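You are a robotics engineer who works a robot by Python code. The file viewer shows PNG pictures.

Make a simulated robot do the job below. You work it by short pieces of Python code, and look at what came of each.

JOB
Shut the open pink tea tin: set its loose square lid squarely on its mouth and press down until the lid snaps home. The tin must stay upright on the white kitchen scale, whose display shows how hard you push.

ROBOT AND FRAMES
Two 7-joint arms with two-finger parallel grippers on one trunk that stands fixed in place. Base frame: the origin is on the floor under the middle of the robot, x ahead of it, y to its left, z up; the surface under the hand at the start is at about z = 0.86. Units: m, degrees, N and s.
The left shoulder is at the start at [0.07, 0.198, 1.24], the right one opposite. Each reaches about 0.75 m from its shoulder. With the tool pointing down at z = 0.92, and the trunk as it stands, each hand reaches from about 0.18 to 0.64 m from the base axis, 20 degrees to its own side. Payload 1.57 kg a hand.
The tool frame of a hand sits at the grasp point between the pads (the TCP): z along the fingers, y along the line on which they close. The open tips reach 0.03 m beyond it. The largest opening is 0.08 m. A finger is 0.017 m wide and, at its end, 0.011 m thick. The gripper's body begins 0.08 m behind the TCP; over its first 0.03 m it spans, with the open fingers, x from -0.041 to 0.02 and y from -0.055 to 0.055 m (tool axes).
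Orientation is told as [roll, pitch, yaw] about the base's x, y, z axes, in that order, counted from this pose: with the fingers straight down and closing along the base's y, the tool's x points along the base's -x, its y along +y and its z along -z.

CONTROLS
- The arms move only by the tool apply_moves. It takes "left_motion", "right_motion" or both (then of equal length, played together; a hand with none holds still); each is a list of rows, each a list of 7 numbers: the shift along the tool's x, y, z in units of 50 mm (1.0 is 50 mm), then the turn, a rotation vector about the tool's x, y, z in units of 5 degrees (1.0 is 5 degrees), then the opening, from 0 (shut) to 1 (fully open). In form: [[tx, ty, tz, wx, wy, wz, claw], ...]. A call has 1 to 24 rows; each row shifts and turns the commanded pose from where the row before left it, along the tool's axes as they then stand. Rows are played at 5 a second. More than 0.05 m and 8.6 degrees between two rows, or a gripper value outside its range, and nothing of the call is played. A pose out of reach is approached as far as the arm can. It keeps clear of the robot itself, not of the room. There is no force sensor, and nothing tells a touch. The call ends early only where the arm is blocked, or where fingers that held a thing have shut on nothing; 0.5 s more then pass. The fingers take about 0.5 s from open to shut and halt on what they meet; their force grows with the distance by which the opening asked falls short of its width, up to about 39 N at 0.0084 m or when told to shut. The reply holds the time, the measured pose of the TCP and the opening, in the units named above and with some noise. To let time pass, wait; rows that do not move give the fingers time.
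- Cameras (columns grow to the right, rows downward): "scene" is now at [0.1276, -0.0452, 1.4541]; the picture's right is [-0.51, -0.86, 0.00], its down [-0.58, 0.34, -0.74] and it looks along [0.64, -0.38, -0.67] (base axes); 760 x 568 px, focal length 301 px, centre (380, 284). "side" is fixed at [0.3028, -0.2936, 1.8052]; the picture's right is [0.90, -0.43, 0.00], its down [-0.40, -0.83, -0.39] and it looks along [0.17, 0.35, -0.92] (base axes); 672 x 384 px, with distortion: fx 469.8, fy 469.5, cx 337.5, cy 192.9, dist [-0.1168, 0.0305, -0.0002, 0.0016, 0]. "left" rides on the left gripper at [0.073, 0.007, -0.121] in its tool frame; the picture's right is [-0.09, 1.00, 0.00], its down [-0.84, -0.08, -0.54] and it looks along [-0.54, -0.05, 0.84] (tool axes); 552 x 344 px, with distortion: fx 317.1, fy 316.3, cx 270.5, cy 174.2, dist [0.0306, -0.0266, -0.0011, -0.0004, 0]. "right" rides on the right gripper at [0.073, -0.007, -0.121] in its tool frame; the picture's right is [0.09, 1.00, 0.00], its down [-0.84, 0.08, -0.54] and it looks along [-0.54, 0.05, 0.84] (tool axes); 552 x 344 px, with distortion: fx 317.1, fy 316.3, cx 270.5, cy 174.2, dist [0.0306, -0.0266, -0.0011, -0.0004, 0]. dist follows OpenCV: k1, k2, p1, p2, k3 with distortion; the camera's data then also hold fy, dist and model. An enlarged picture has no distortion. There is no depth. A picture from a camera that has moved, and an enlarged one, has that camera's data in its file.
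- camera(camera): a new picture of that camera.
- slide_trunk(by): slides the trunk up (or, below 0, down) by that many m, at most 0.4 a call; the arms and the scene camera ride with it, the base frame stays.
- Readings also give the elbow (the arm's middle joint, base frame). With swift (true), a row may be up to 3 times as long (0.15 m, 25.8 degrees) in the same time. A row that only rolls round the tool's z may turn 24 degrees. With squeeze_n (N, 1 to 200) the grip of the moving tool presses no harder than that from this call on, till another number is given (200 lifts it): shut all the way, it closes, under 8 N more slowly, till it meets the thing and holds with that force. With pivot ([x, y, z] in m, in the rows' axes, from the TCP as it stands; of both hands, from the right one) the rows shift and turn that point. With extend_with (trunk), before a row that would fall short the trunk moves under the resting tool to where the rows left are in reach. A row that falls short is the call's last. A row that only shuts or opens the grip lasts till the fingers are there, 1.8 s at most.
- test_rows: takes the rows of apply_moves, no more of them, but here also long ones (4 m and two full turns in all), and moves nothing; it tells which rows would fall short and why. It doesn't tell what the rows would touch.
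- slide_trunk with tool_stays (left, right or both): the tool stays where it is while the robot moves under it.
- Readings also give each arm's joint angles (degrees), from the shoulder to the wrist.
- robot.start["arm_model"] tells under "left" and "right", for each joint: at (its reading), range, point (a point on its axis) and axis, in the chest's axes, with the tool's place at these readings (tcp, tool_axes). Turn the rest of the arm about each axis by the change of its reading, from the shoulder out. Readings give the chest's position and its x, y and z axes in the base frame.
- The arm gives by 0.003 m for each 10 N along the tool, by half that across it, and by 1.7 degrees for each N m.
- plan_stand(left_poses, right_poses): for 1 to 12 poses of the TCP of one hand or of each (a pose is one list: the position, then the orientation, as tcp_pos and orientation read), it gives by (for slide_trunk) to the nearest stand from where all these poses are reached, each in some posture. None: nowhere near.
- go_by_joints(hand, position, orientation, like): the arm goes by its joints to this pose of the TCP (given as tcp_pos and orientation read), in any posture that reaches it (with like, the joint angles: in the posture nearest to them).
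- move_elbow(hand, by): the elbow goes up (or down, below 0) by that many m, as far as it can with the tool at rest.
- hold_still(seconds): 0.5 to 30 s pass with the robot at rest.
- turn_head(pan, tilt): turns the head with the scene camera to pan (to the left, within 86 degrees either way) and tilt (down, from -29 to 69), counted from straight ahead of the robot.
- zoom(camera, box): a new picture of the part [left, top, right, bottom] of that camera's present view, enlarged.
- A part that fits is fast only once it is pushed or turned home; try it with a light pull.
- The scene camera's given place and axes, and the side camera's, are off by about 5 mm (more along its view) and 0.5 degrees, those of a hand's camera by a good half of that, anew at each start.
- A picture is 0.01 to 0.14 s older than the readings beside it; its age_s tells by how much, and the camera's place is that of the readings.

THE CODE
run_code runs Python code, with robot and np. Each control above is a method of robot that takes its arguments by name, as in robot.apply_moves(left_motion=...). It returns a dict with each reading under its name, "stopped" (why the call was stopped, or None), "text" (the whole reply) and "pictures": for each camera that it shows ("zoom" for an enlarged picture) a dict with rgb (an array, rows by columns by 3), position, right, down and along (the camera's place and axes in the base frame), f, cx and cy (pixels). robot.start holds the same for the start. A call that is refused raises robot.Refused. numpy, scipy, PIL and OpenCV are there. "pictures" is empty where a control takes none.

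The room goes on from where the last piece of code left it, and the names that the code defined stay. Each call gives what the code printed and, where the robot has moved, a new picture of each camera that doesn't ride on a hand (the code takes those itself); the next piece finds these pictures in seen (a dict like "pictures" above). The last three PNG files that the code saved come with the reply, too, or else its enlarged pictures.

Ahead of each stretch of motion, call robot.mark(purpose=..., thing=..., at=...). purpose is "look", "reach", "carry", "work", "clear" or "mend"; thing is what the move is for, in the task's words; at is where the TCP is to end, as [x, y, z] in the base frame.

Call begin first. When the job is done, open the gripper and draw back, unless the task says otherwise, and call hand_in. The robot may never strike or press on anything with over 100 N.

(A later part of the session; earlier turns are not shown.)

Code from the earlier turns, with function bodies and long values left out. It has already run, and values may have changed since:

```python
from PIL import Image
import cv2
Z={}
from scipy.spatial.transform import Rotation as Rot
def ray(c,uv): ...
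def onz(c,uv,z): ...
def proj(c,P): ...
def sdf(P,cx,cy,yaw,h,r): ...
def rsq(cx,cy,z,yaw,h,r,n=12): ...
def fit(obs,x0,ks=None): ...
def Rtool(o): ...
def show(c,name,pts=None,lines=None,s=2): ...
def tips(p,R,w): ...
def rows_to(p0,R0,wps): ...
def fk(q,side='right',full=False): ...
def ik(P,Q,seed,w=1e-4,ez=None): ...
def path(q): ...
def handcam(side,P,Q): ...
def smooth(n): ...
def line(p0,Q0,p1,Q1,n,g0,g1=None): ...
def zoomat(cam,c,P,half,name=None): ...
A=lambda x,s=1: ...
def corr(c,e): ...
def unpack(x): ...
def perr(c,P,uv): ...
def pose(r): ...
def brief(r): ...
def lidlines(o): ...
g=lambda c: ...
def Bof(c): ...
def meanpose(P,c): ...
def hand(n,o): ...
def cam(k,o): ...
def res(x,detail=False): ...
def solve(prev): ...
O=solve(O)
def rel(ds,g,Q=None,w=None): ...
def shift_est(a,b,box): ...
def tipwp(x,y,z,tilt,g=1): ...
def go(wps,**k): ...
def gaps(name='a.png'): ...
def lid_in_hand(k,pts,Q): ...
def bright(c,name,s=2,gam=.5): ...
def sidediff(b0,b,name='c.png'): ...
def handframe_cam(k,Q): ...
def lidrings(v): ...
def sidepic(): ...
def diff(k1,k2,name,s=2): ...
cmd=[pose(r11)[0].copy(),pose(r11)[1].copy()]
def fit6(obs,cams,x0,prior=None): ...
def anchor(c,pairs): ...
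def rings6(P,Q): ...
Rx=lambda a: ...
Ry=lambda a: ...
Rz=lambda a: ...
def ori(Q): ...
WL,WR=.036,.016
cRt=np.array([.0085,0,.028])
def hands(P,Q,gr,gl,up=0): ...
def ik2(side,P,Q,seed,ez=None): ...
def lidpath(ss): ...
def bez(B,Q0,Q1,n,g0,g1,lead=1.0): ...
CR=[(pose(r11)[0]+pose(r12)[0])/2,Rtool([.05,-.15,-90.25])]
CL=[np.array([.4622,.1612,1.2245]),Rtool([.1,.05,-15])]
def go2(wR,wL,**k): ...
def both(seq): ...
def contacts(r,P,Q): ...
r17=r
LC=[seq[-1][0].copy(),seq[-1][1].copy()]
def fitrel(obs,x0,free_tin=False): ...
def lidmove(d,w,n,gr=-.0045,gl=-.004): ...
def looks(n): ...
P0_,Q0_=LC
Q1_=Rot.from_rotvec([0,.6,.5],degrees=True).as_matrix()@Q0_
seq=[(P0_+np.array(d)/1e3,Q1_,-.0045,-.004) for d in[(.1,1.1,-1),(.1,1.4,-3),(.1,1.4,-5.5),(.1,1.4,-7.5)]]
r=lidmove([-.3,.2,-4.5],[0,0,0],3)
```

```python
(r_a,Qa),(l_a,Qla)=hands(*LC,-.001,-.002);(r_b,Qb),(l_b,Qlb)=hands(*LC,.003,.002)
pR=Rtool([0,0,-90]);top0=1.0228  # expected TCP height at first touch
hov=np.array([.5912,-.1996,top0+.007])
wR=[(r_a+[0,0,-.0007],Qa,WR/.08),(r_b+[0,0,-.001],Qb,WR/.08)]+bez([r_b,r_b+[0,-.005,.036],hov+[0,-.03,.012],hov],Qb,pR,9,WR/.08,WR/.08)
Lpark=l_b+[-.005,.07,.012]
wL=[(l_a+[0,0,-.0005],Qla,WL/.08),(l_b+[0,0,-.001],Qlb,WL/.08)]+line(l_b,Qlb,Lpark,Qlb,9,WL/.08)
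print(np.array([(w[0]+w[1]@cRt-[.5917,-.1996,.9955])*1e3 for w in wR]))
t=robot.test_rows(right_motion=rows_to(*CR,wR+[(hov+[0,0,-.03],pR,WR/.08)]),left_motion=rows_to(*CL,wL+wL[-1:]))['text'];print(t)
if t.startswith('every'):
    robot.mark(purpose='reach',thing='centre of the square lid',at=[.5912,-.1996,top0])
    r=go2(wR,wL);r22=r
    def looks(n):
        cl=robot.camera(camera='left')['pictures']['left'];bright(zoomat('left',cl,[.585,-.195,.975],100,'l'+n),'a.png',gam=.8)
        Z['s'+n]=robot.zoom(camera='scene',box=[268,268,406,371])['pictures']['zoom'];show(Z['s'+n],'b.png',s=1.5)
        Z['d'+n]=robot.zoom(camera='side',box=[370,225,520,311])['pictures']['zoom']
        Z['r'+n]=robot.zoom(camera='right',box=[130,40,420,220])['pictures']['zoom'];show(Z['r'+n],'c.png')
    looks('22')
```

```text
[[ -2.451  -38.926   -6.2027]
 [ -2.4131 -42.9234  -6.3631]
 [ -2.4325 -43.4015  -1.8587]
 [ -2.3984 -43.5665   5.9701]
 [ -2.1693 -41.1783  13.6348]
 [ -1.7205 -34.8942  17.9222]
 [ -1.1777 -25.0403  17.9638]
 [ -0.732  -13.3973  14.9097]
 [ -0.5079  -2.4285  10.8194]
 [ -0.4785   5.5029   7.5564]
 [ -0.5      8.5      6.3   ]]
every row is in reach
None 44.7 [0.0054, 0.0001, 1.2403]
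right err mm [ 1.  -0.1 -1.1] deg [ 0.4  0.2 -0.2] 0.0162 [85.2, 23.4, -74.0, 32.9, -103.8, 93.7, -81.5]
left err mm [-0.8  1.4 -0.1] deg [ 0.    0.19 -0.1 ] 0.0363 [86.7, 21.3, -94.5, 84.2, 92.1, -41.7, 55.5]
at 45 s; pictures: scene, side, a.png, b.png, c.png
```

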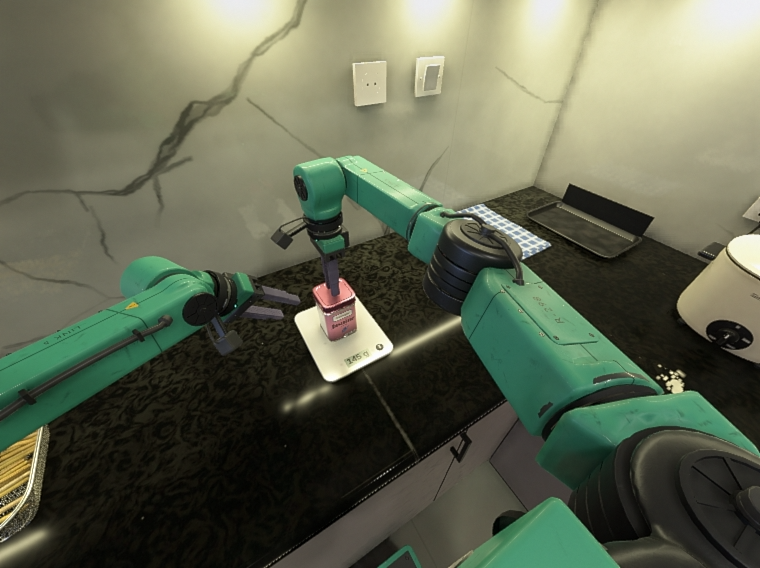

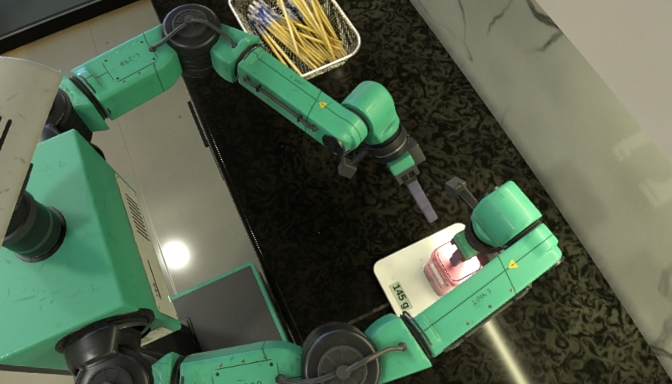

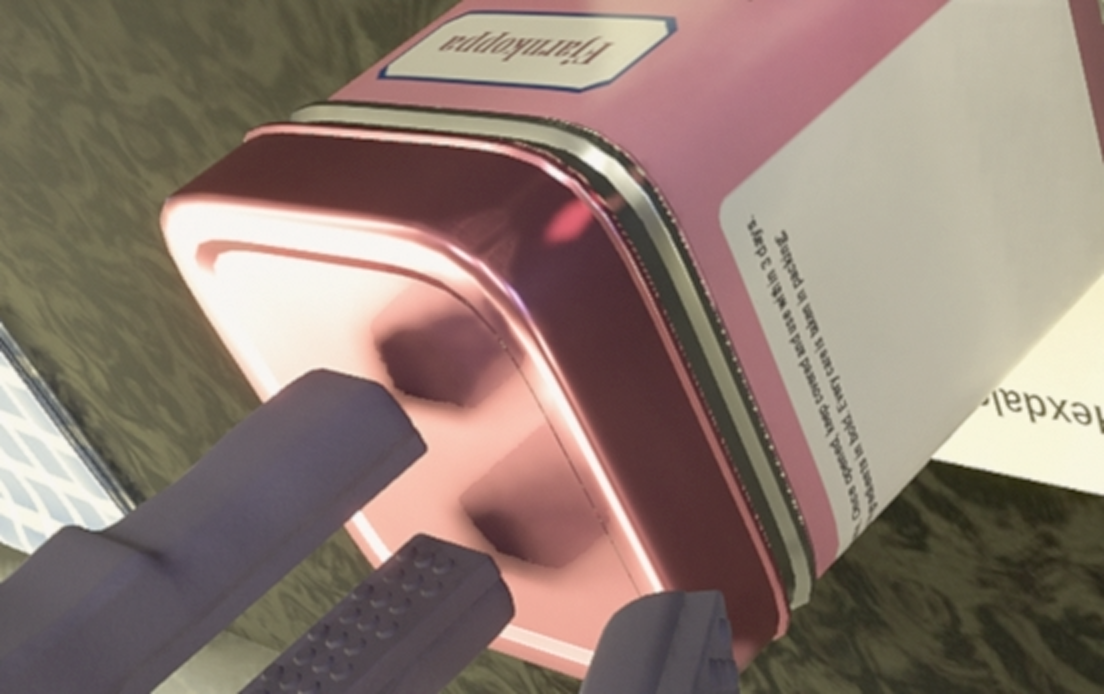

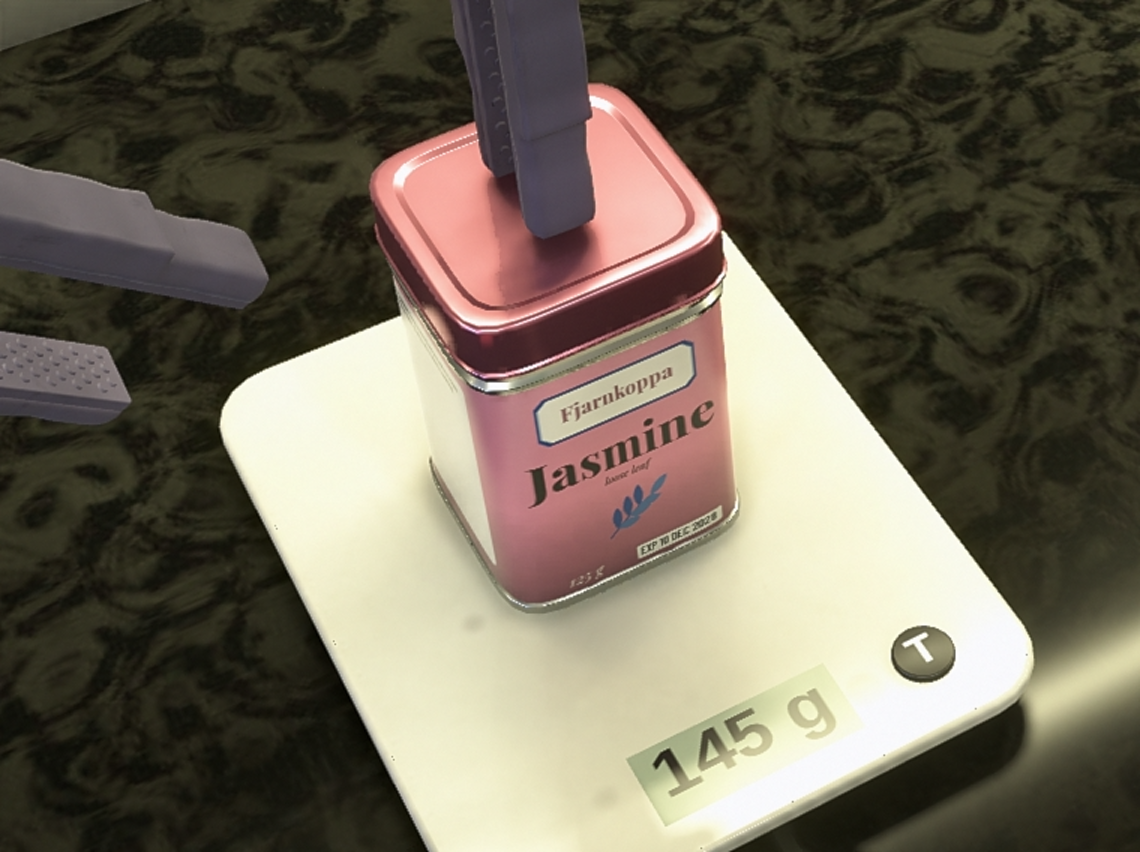

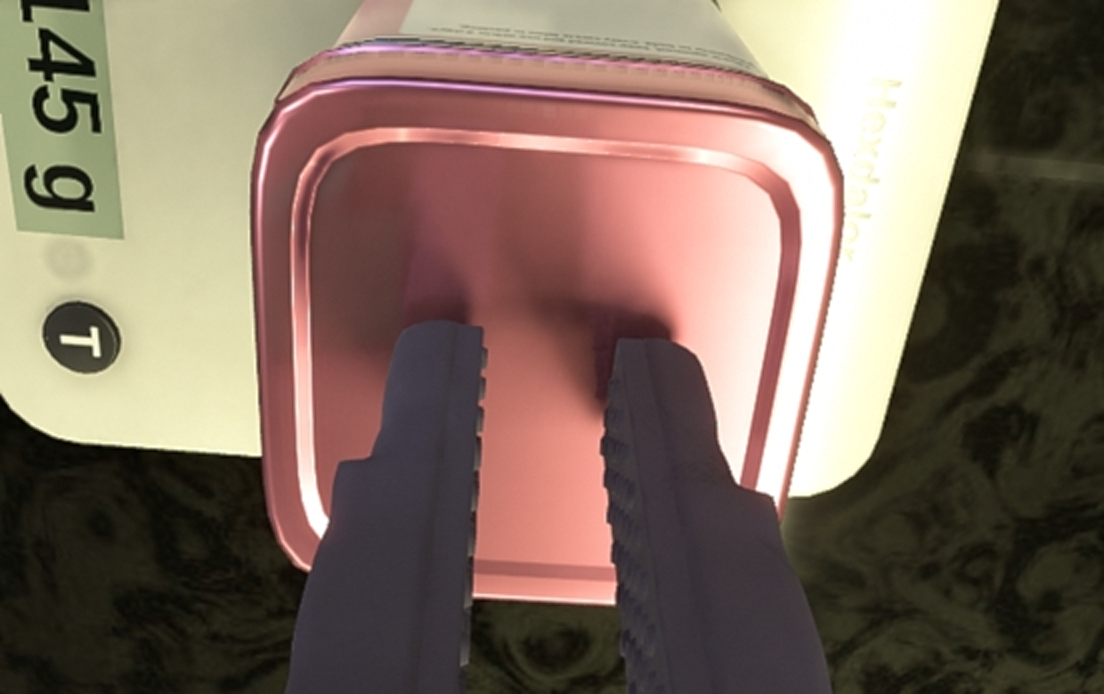

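```python
pan22=A([(309,215),(317,183),(338,159),(372,146),(410,143),(560,154),(705,166),(748,179),(772,203),(781,235),(778,275),(760,380),(743,480),(540,563),(315,470),(312,380),(309,290)],2)
vv,e=lid_in_hand('r22',pan22,pose(r22)[1]);print(vv,e)
def jac(q,side='right',tip=.028):
    P,Q=fk(q,side);J=[]
    for i in range(7):
        d=q.copy();d[i]+=.01;P2,Q2=fk(d,side)
        J.append(np.r_[(P2+Q2[:,2]*tip-P-Q[:,2]*tip),Rot.from_matrix(Q2@np.linalg.inv(Q)).as_rotvec()]/np.radians(.01))
    return np.array(J).T
K=np.array([1400,1400,1000,1000,450,450,34.])
def comp(r):
    J=jac(np.array(r['right_joint angles']));P=np.array(r['right_tcp_pos'])-[0,0,.38]
    Jt=np.array([np.r_[np.cross(a_,P),a_] for a_ in np.eye(3)[:2]]).T
    return J@np.diag(1/K)@J.T+Jt@Jt.T/5500
u=np.r_[[1e3]*3,[57.3]*3]
print('pinch model',comp(r17)@[0,-10,0,0,0,0]*u)
dz=comp(r22)@[0,0,10,0,0,0]*u;print('10 N up',dz)
touch=CR[0]+np.array([np.clip(vv[0],-2,2),np.clip(vv[1],-2,2),np.clip(vv[2]+28.5,-9,-3)])/1e3;print(touch)
def presswp(F,extra=0):
    Q=Rot.from_rotvec(-dz[3:]*F/10,degrees=True).as_matrix()@pR
    return (touch+pR[:,2]*.028-dz[:3]*F/1e4-Q[:,2]*.028+[0,0,-extra/1e3],Q,WR/.08)
def goR(wps):
    cmd[:]=CR;r=go(wps);CR[:]=cmd;return r
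robot.mark(purpose='work',thing='square lid, pressed home',at=[float(touch[0]),float(touch[1]),float(touch[2]-.004)])
r=goR([presswp(0,-3.5),presswp(0,-.7),presswp(5),presswp(10),presswp(15)]);r23=r;looks('23')
print('tin shift px (side)',shift_est(g(Z['d22']),g(Z['d23']),(255,160,320,275)))
```

```text
[ -1.2331  -0.5753 -32.9467   1.2809] 0.17481268454077908
pinch model [-0.3008 -4.9773 -1.2555 -0.3037  0.0878 -0.3848]
10 N up [ 0.3156  1.0849  3.1664  0.1597 -0.3199  0.0338]
[ 0.59   -0.2002  1.0254]
None 46.0 [0.5906, -0.2002, 1.0242] [0.0, 0.1, -90.1] 0.0162 [84.8, 23.5, -74.2, 32.8, -103.9, 93.2, -81.6] [0.002, 0.0001, 1.2403]
cmd [ 0.5897 -0.2017  1.0206]
tin shift px (side) [-0.0531  0.141   0.9793 -0.1167]
at 46 s; pictures: scene, side, a.png, b.png, c.png
```

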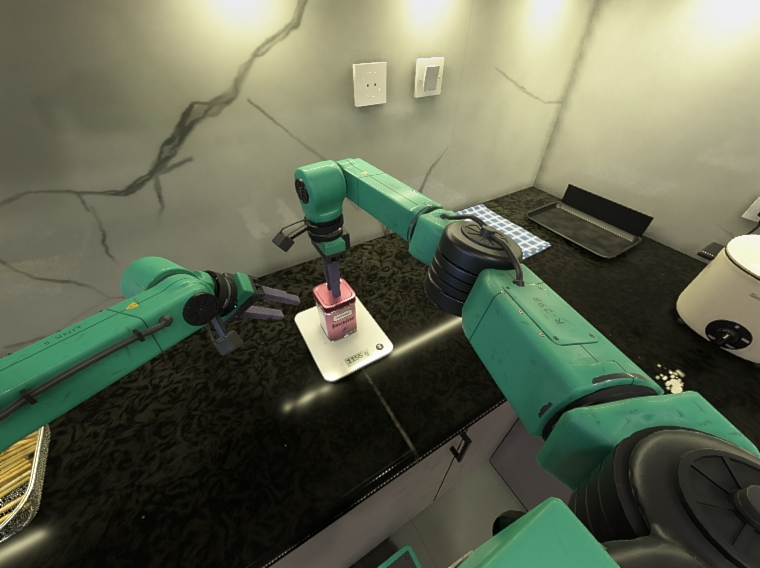

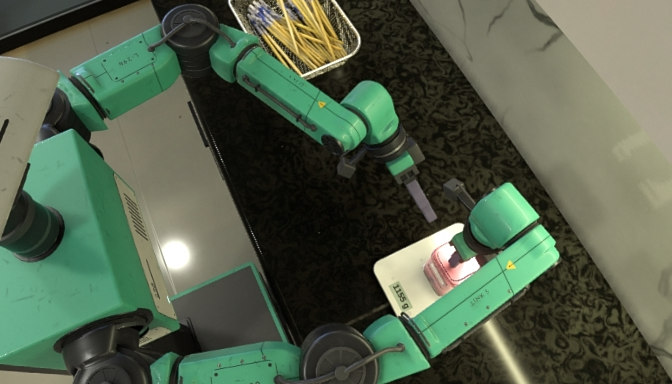

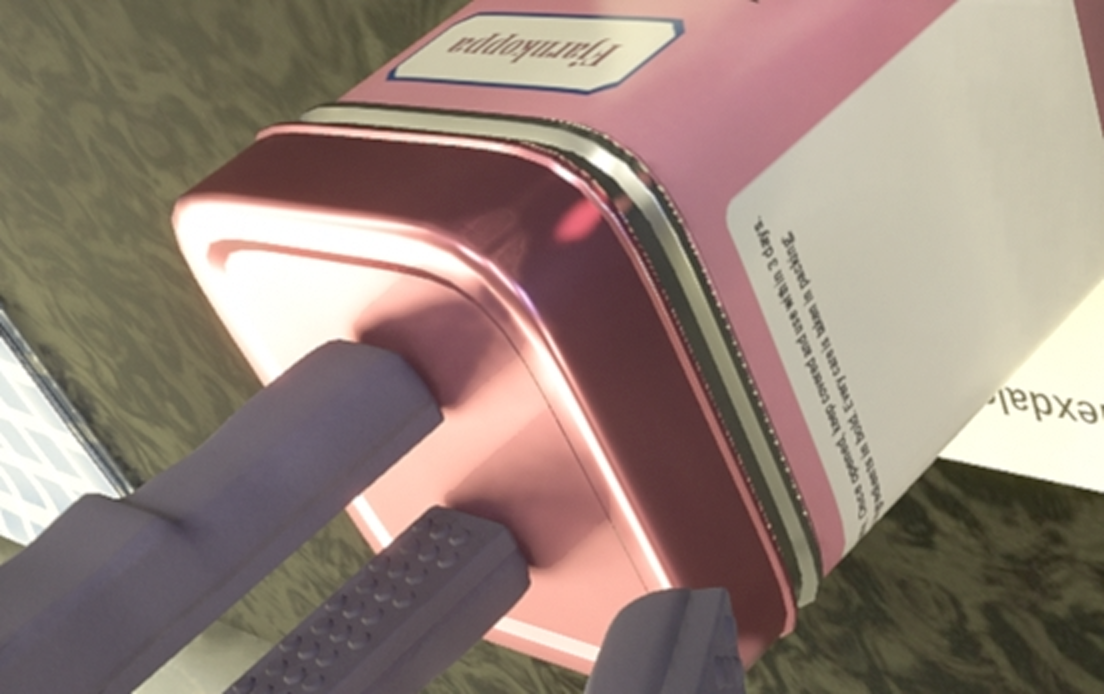

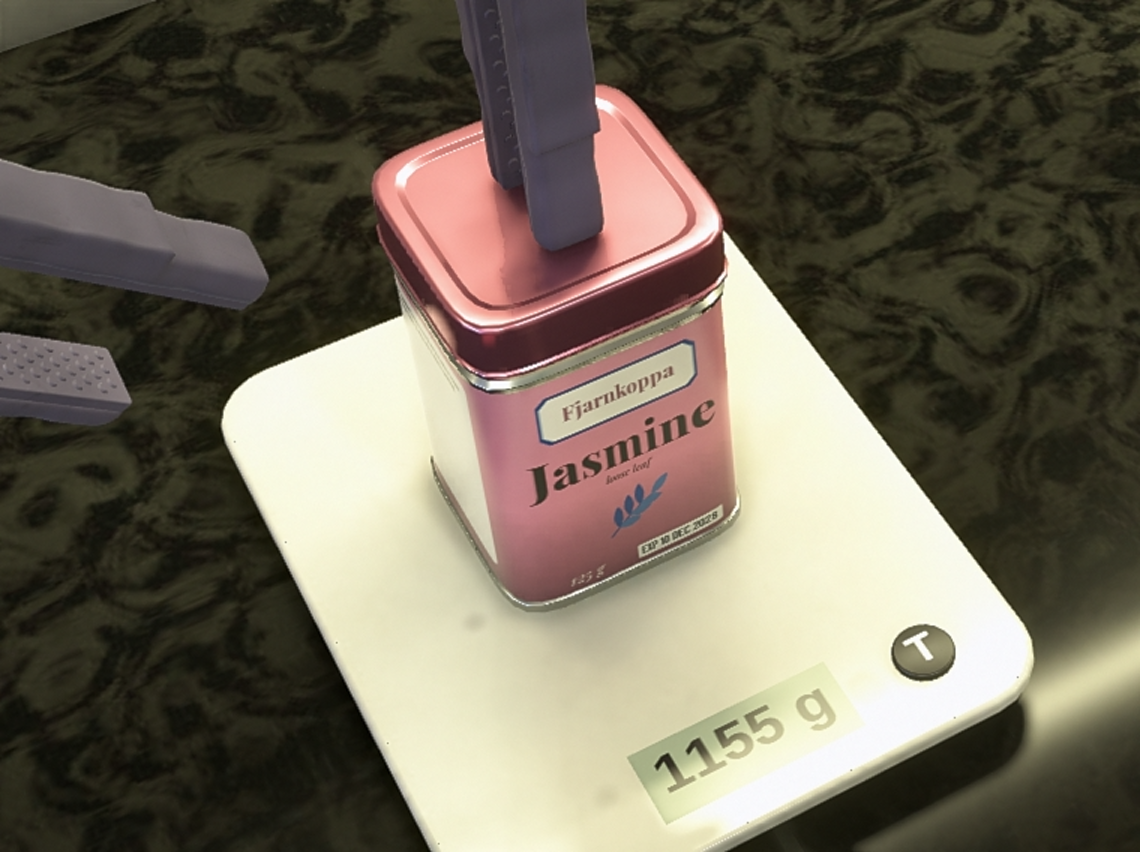

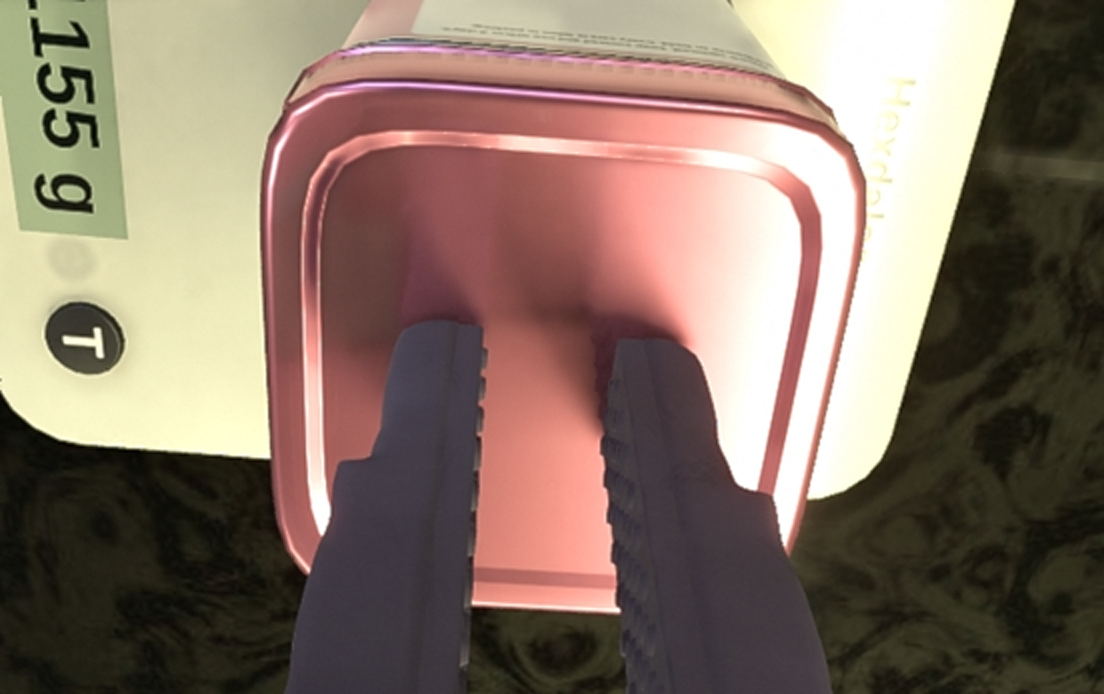

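```python
def tm(a_,b_,box,m=16):
    x0,y0,x1,y1=box;R_=cv2.matchTemplate(b_[y0-m:y1+m,x0-m:x1+m],a_[y0:y1,x0:x1],cv2.TM_CCOEFF_NORMED)
    R_=cv2.resize(R_,None,fx=9,fy=9,interpolation=cv2.INTER_CUBIC);j,i=np.unravel_index(R_.argmax(),R_.shape);return np.array([(i-4)/9-m,(j-4)/9-m]),R_.max()
def liddrop():
    b_=g(robot.zoom(camera='scene',box=[268,268,406,371])['pictures']['zoom']);a_=g(Z['s22'])
    l,ql=tm(a_,b_,(250,110,300,190));t_,qt=tm(a_,b_,(360,260,470,350));print('lid vs tin px',l-t_,ql,qt,'tin',t_);return np.linalg.norm(l-t_),np.linalg.norm(t_)
for F in(25,35):
    r=goR([presswp(F-5),presswp(F)]);d_,t_=liddrop()
    if d_>2 or t_>8:break
looks('24')
print('tin shift px (side)',shift_est(g(Z['d22']),g(Z['d24']),(255,160,320,275)))
```

```text
None 46.6 [0.5893, -0.2001, 1.0241] [-0.4, -0.2, -90.1] 0.0161 [84.9, 22.5, -74.4, 31.1, -104.1, 93.3, -82.4] [0.0017, 0.0006, 1.2403]
cmd [ 0.5896 -0.2027  1.0174]
lid vs tin px [0.5556 2.4444] 0.9969479 0.99579763 tin [ 1.1111 -1.1111]
tin shift px (side) [-0.2122  0.5175  0.9894 -1.7366]
at 47 s; pictures: scene, side, a.png, b.png, c.png
```

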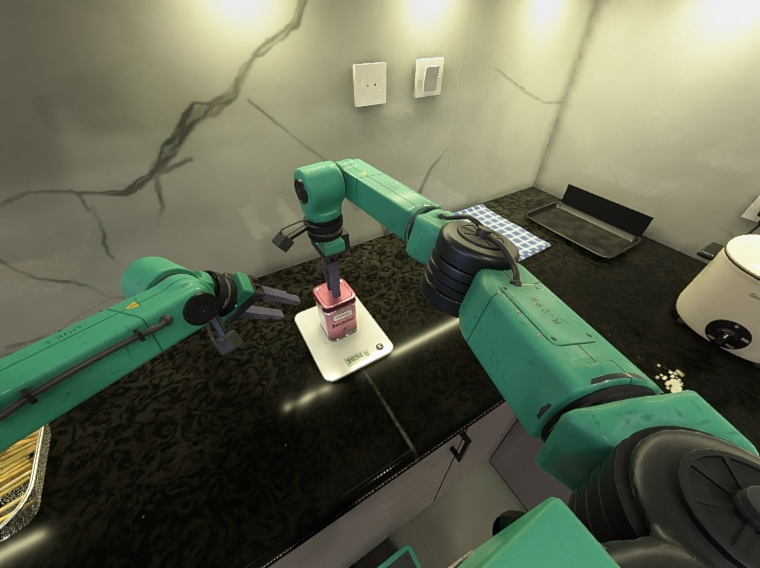

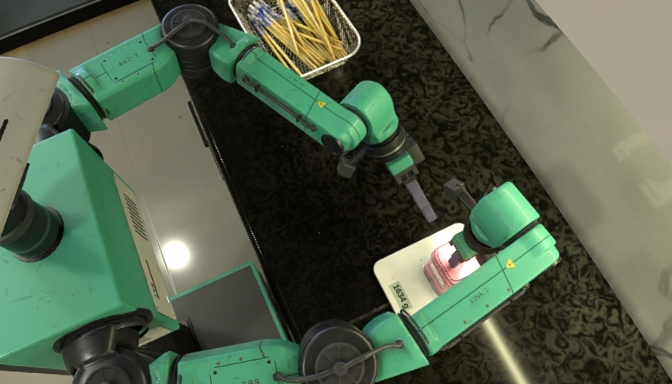

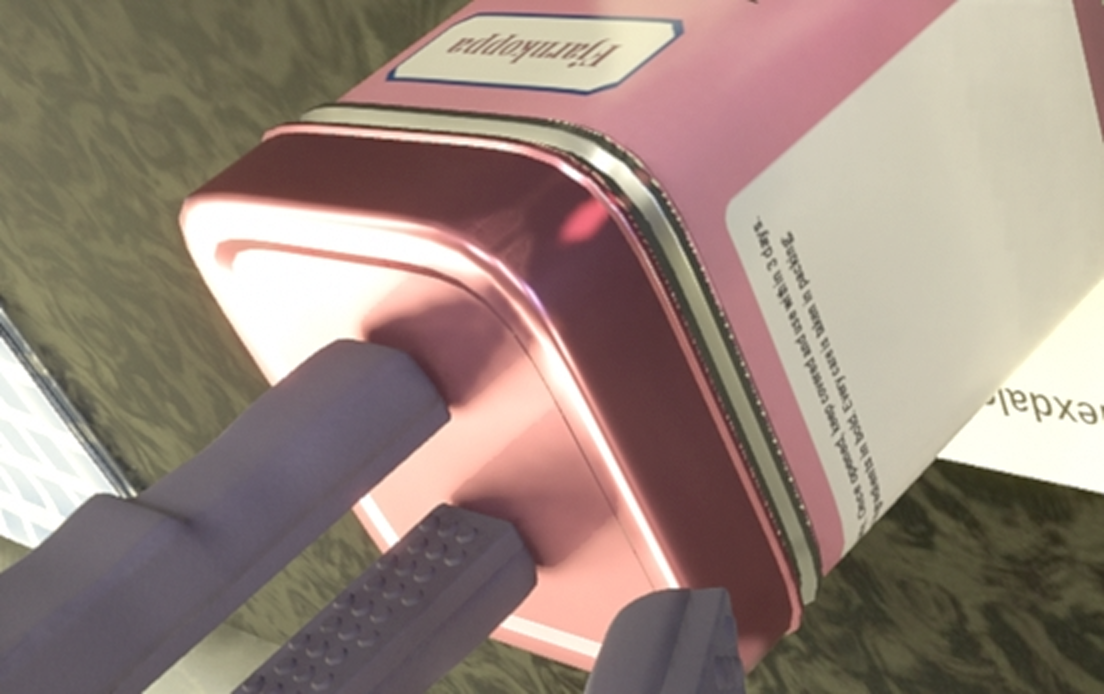

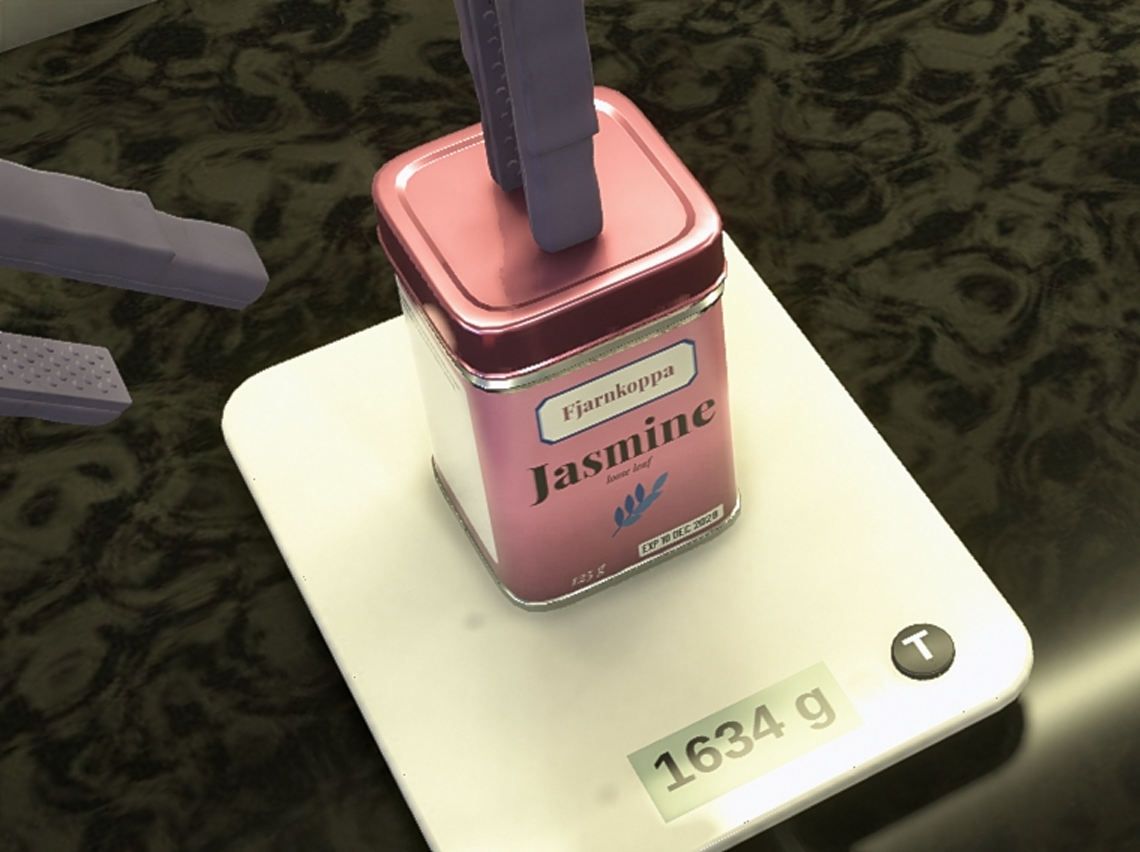

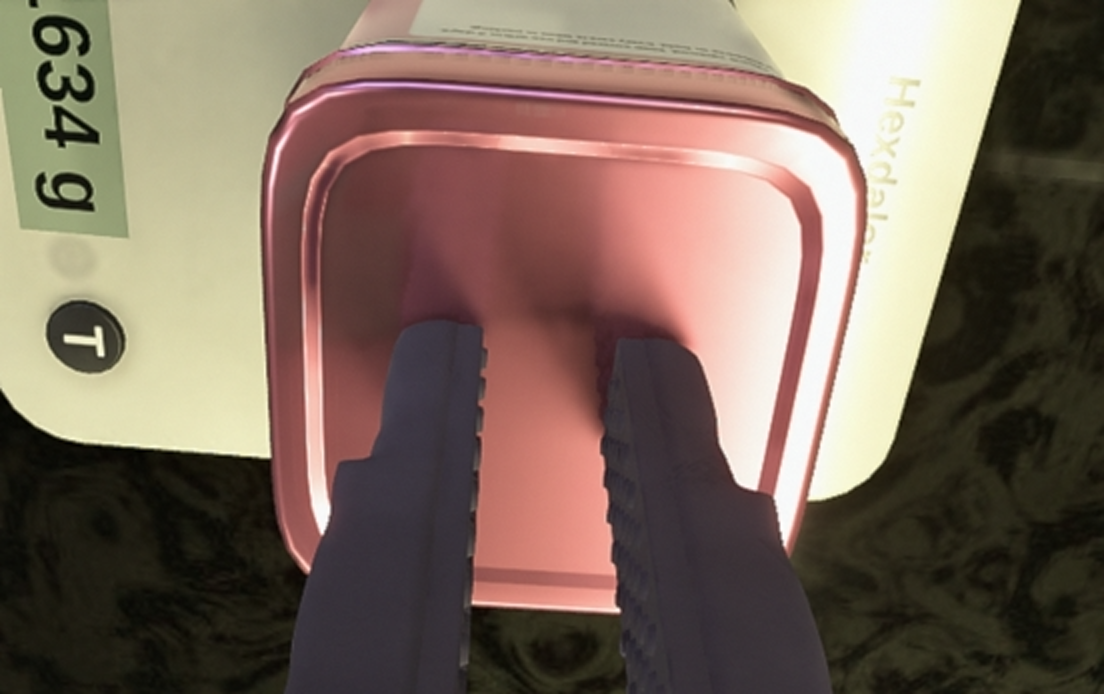

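```python
r=goR([presswp(28,1),presswp(31,2)]);liddrop();looks('25')
print('tin shift px (side)',shift_est(g(Z['d22']),g(Z['d25']),(245,170,300,290)))
```

```text
None 47.3 [0.5889, -0.2001, 1.0239] [-0.2, 0.0, -90.0] 0.0161 [84.8, 22.7, -74.4, 31.3, -104.1, 93.0, -82.4] [0.0006, 0.0014, 1.2402]
cmd [ 0.5895 -0.2033  1.0135]
lid vs tin px [1.1111 2.5556] 0.99724257 0.9934374 tin [ 1.4444 -1.1111]
tin shift px (side) [-0.4459  0.6599  0.9818 -1.9217]
at 47 s; pictures: scene, side, a.png, b.png, c.png
```

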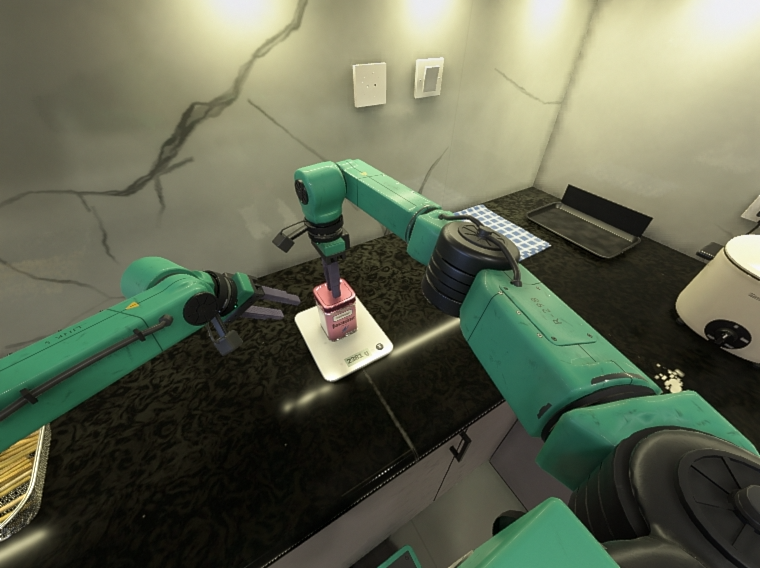

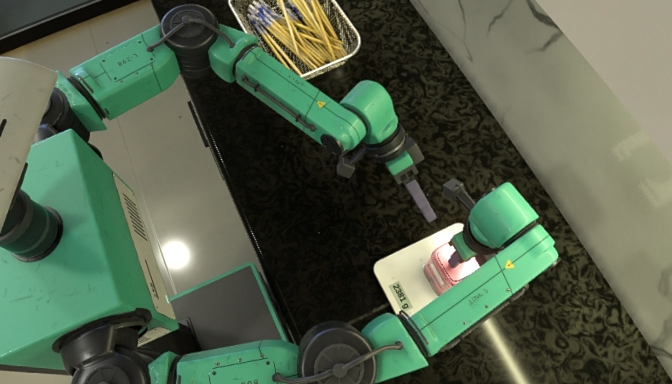

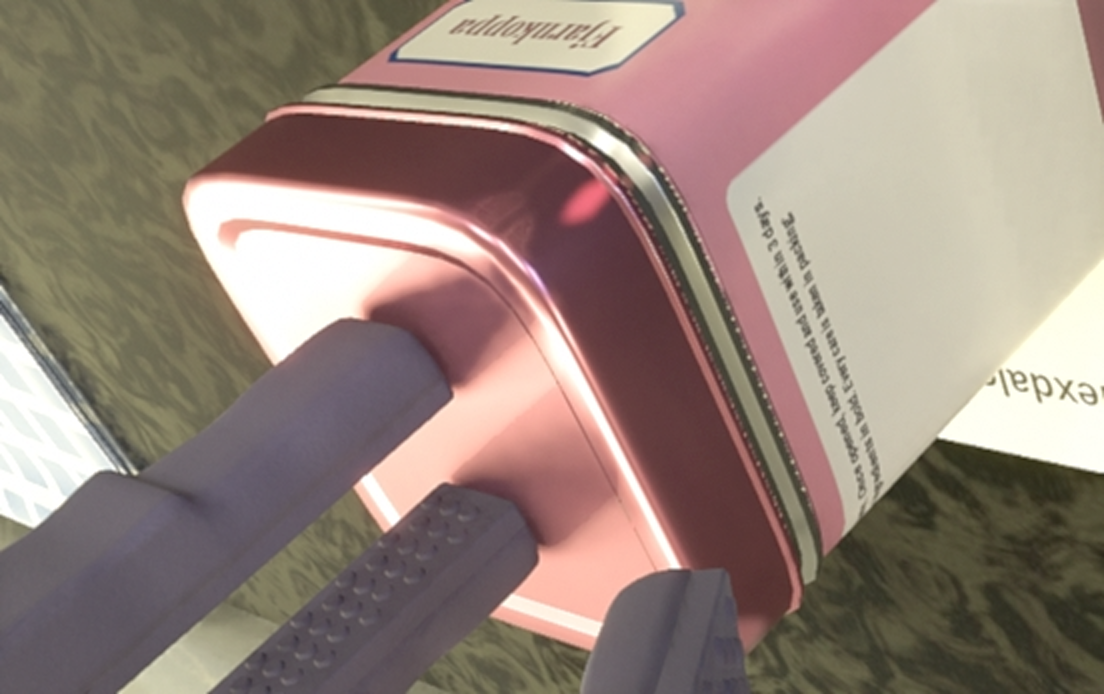

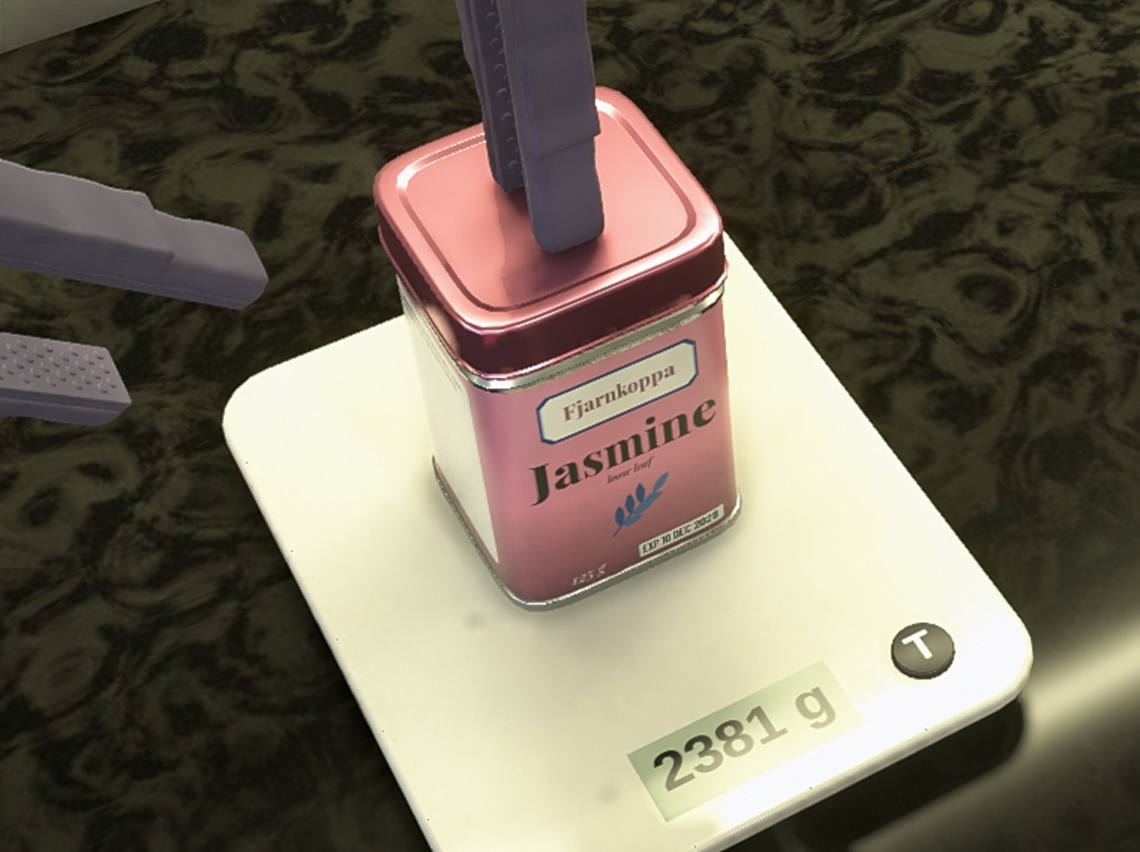

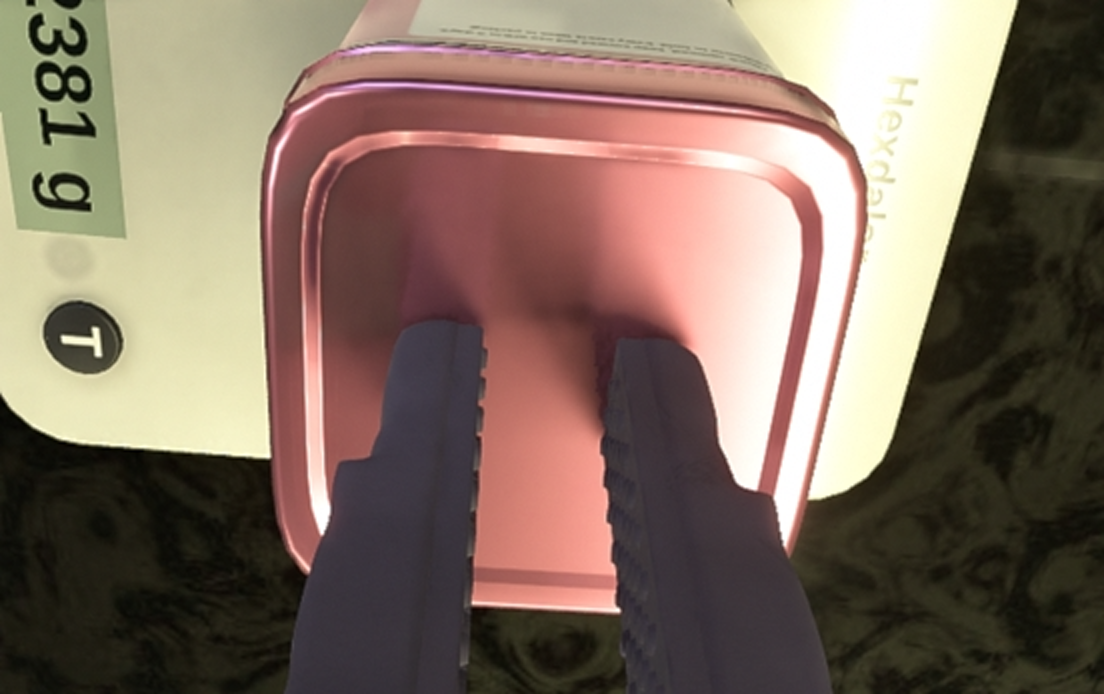

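```python
r=goR([presswp(35,2.8),presswp(39,3.6)]);d_,t_=liddrop();looks('26')
print('tin shift px (side)',shift_est(g(Z['d22']),g(Z['d26']),(245,170,300,290)))
```

```text
None 48.2 [0.5889, -0.2002, 1.0238] [-0.3, 0.1, -90.0] 0.0161 [84.9, 22.2, -74.3, 30.2, -104.1, 92.9, -83.0] [0.0009, 0.0012, 1.2417]
cmd [ 0.5893 -0.2041  1.0094]
lid vs tin px [1.5556 3.1111] 0.9972477 0.98691446 tin [ 1.8889 -1.7778]
tin shift px (side) [-0.7469  0.9675  0.9821 -2.4141]
at 48 s; pictures: scene, side, a.png, b.png, c.png
```

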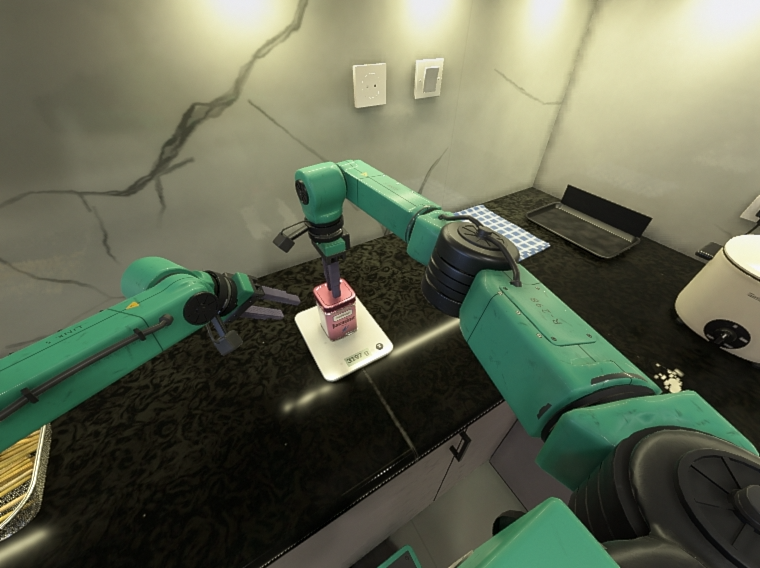

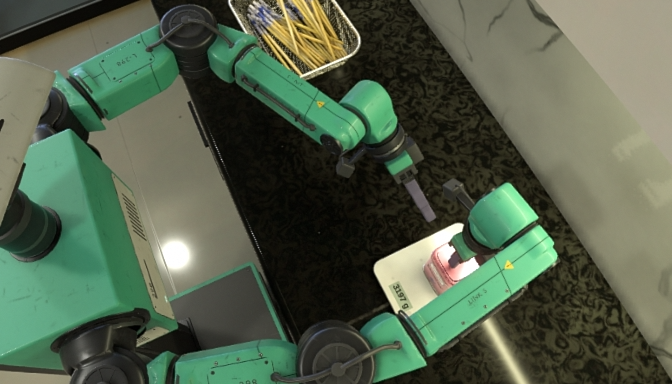

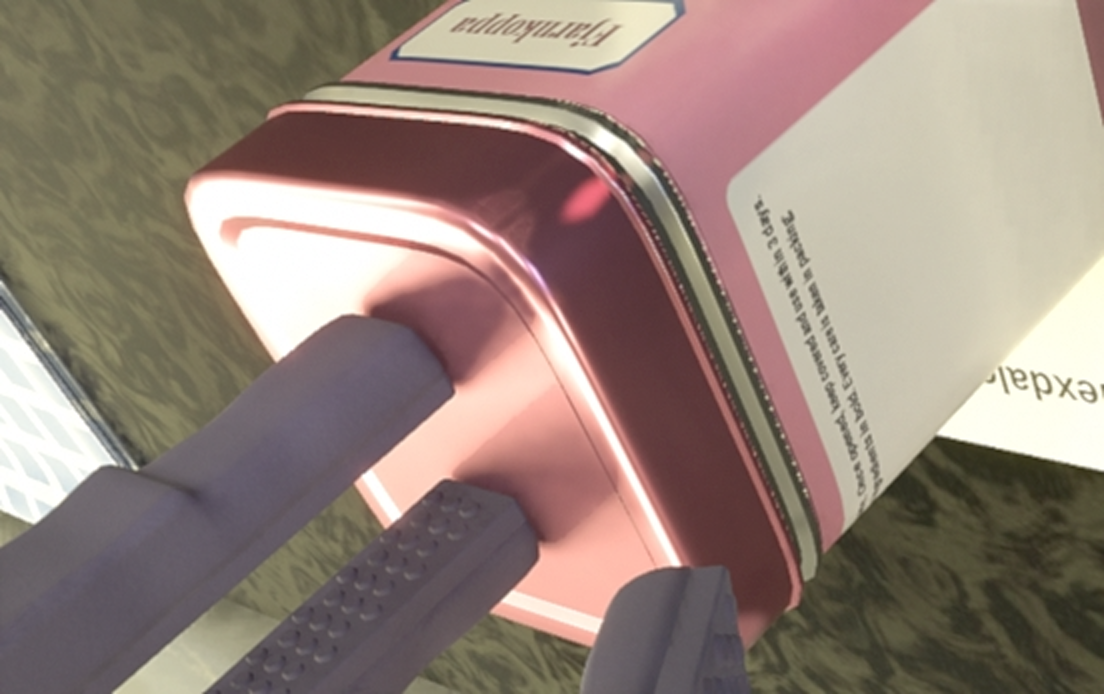

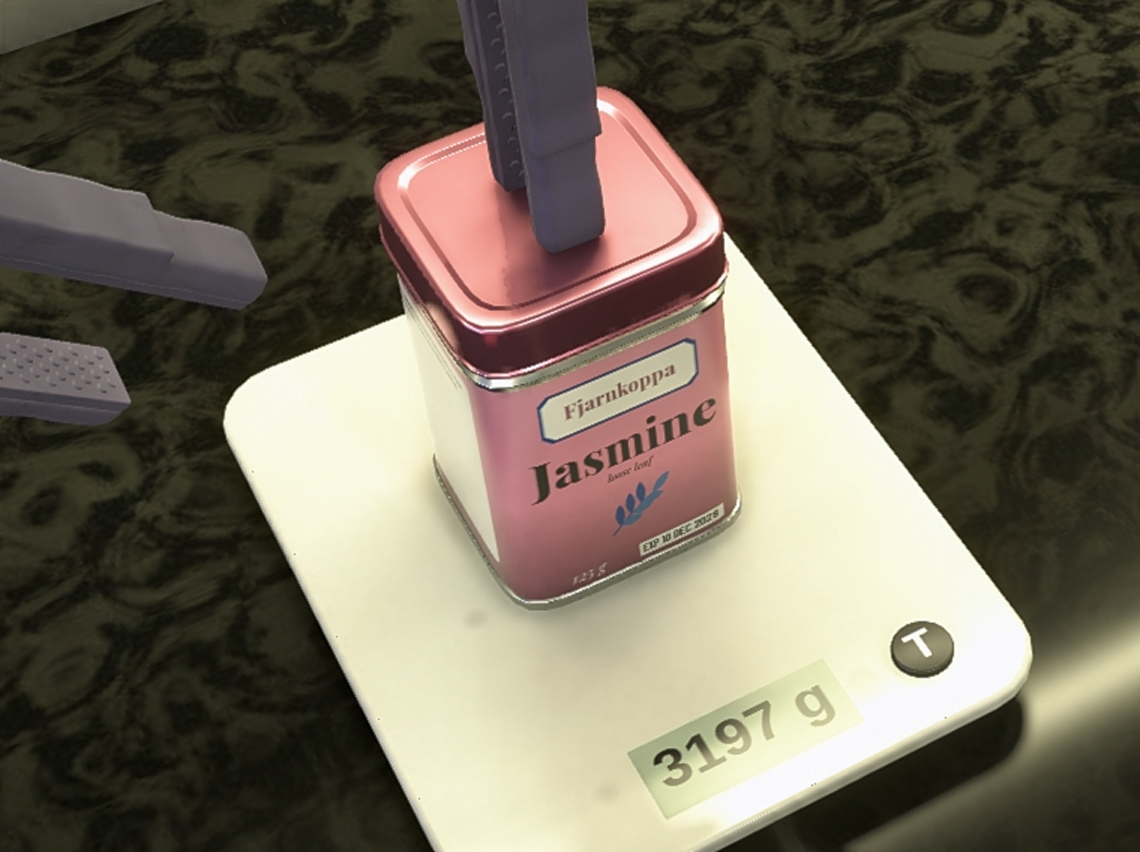

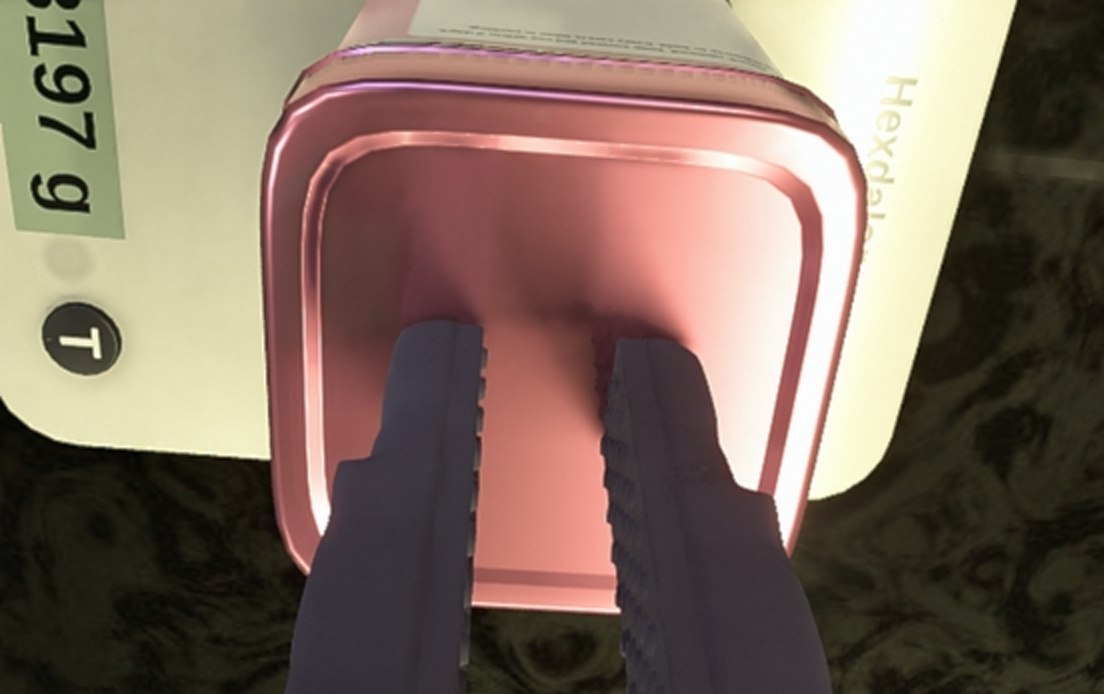

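```python
def sh(k0,k1,box):
    a_,b_=g(Z[k0]),g(Z[k1]);t_,_=tm(a_,b_,box);i=np.round(t_).astype(int)
    return shift_est(a_,np.roll(b_,(-i[1],-i[0]),(0,1)),box)[:2]+i
cL_=corr(Z['l22'],O['l'])
for nm,P in(('corner -x-y',[.556,-.235,.99]),('corner -x+y',[.556,-.165,.99])):
    print(nm,[proj(cL_,[np.array(P)+d*1e-3])[0]-proj(cL_,[P])[0] for d in np.eye(3)])
for n in('23','24','25','26'):
    t_=sh('l22','l'+n,(350,80,420,150))
    print(n,'tin',t_,'lid A',sh('l22','l'+n,(72,80,115,140))-t_,'lid B',sh('l22','l'+n,(200,105,270,160))-t_)
cl=robot.camera(camera='left')['pictures']['left']
show(zoomat('left',cl,[.562,-.165,.976],46,'l26z'),'a.png')
show(zoomat('left',cl,[.64,-.2,.88],100),'b.png')
cs=robot.camera(camera='scene')['pictures']['scene'];z=zoomat('scene',cs,[.56,-.2,.975],63)
Image.fromarray(z['rgb'][190:380,230:530]).resize((1200,760),Image.LANCZOS).save('c.png')
```

```text
corner -x-y [array([2.1472, 3.4857]), array([2.0417, 0.2994]), array([-2.8502,  2.0334])]
corner -x+y [array([1.9497, 4.0914]), array([2.9459, 0.432 ]), array([-3.0485,  2.4978])]
23 tin [3.2153 0.1818] lid A [ 2.6245 -0.4181] lid B [-0.1195 -1.2193]
24 tin [2.9954 0.3879] lid A [ 6.3276 -1.0223] lid B [ 4.8449 -1.9566]
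25 tin [ 3.3027 -9.0143] lid A [ 7.7383 -1.2332] lid B [ 5.4175 -2.6291]
26 tin [  3.2151 -10.0142] lid A [ 8.8187 -1.7102] lid B [ 5.7774 -2.9741]
at 48 s; pictures: a.png, b.png, c.png
```

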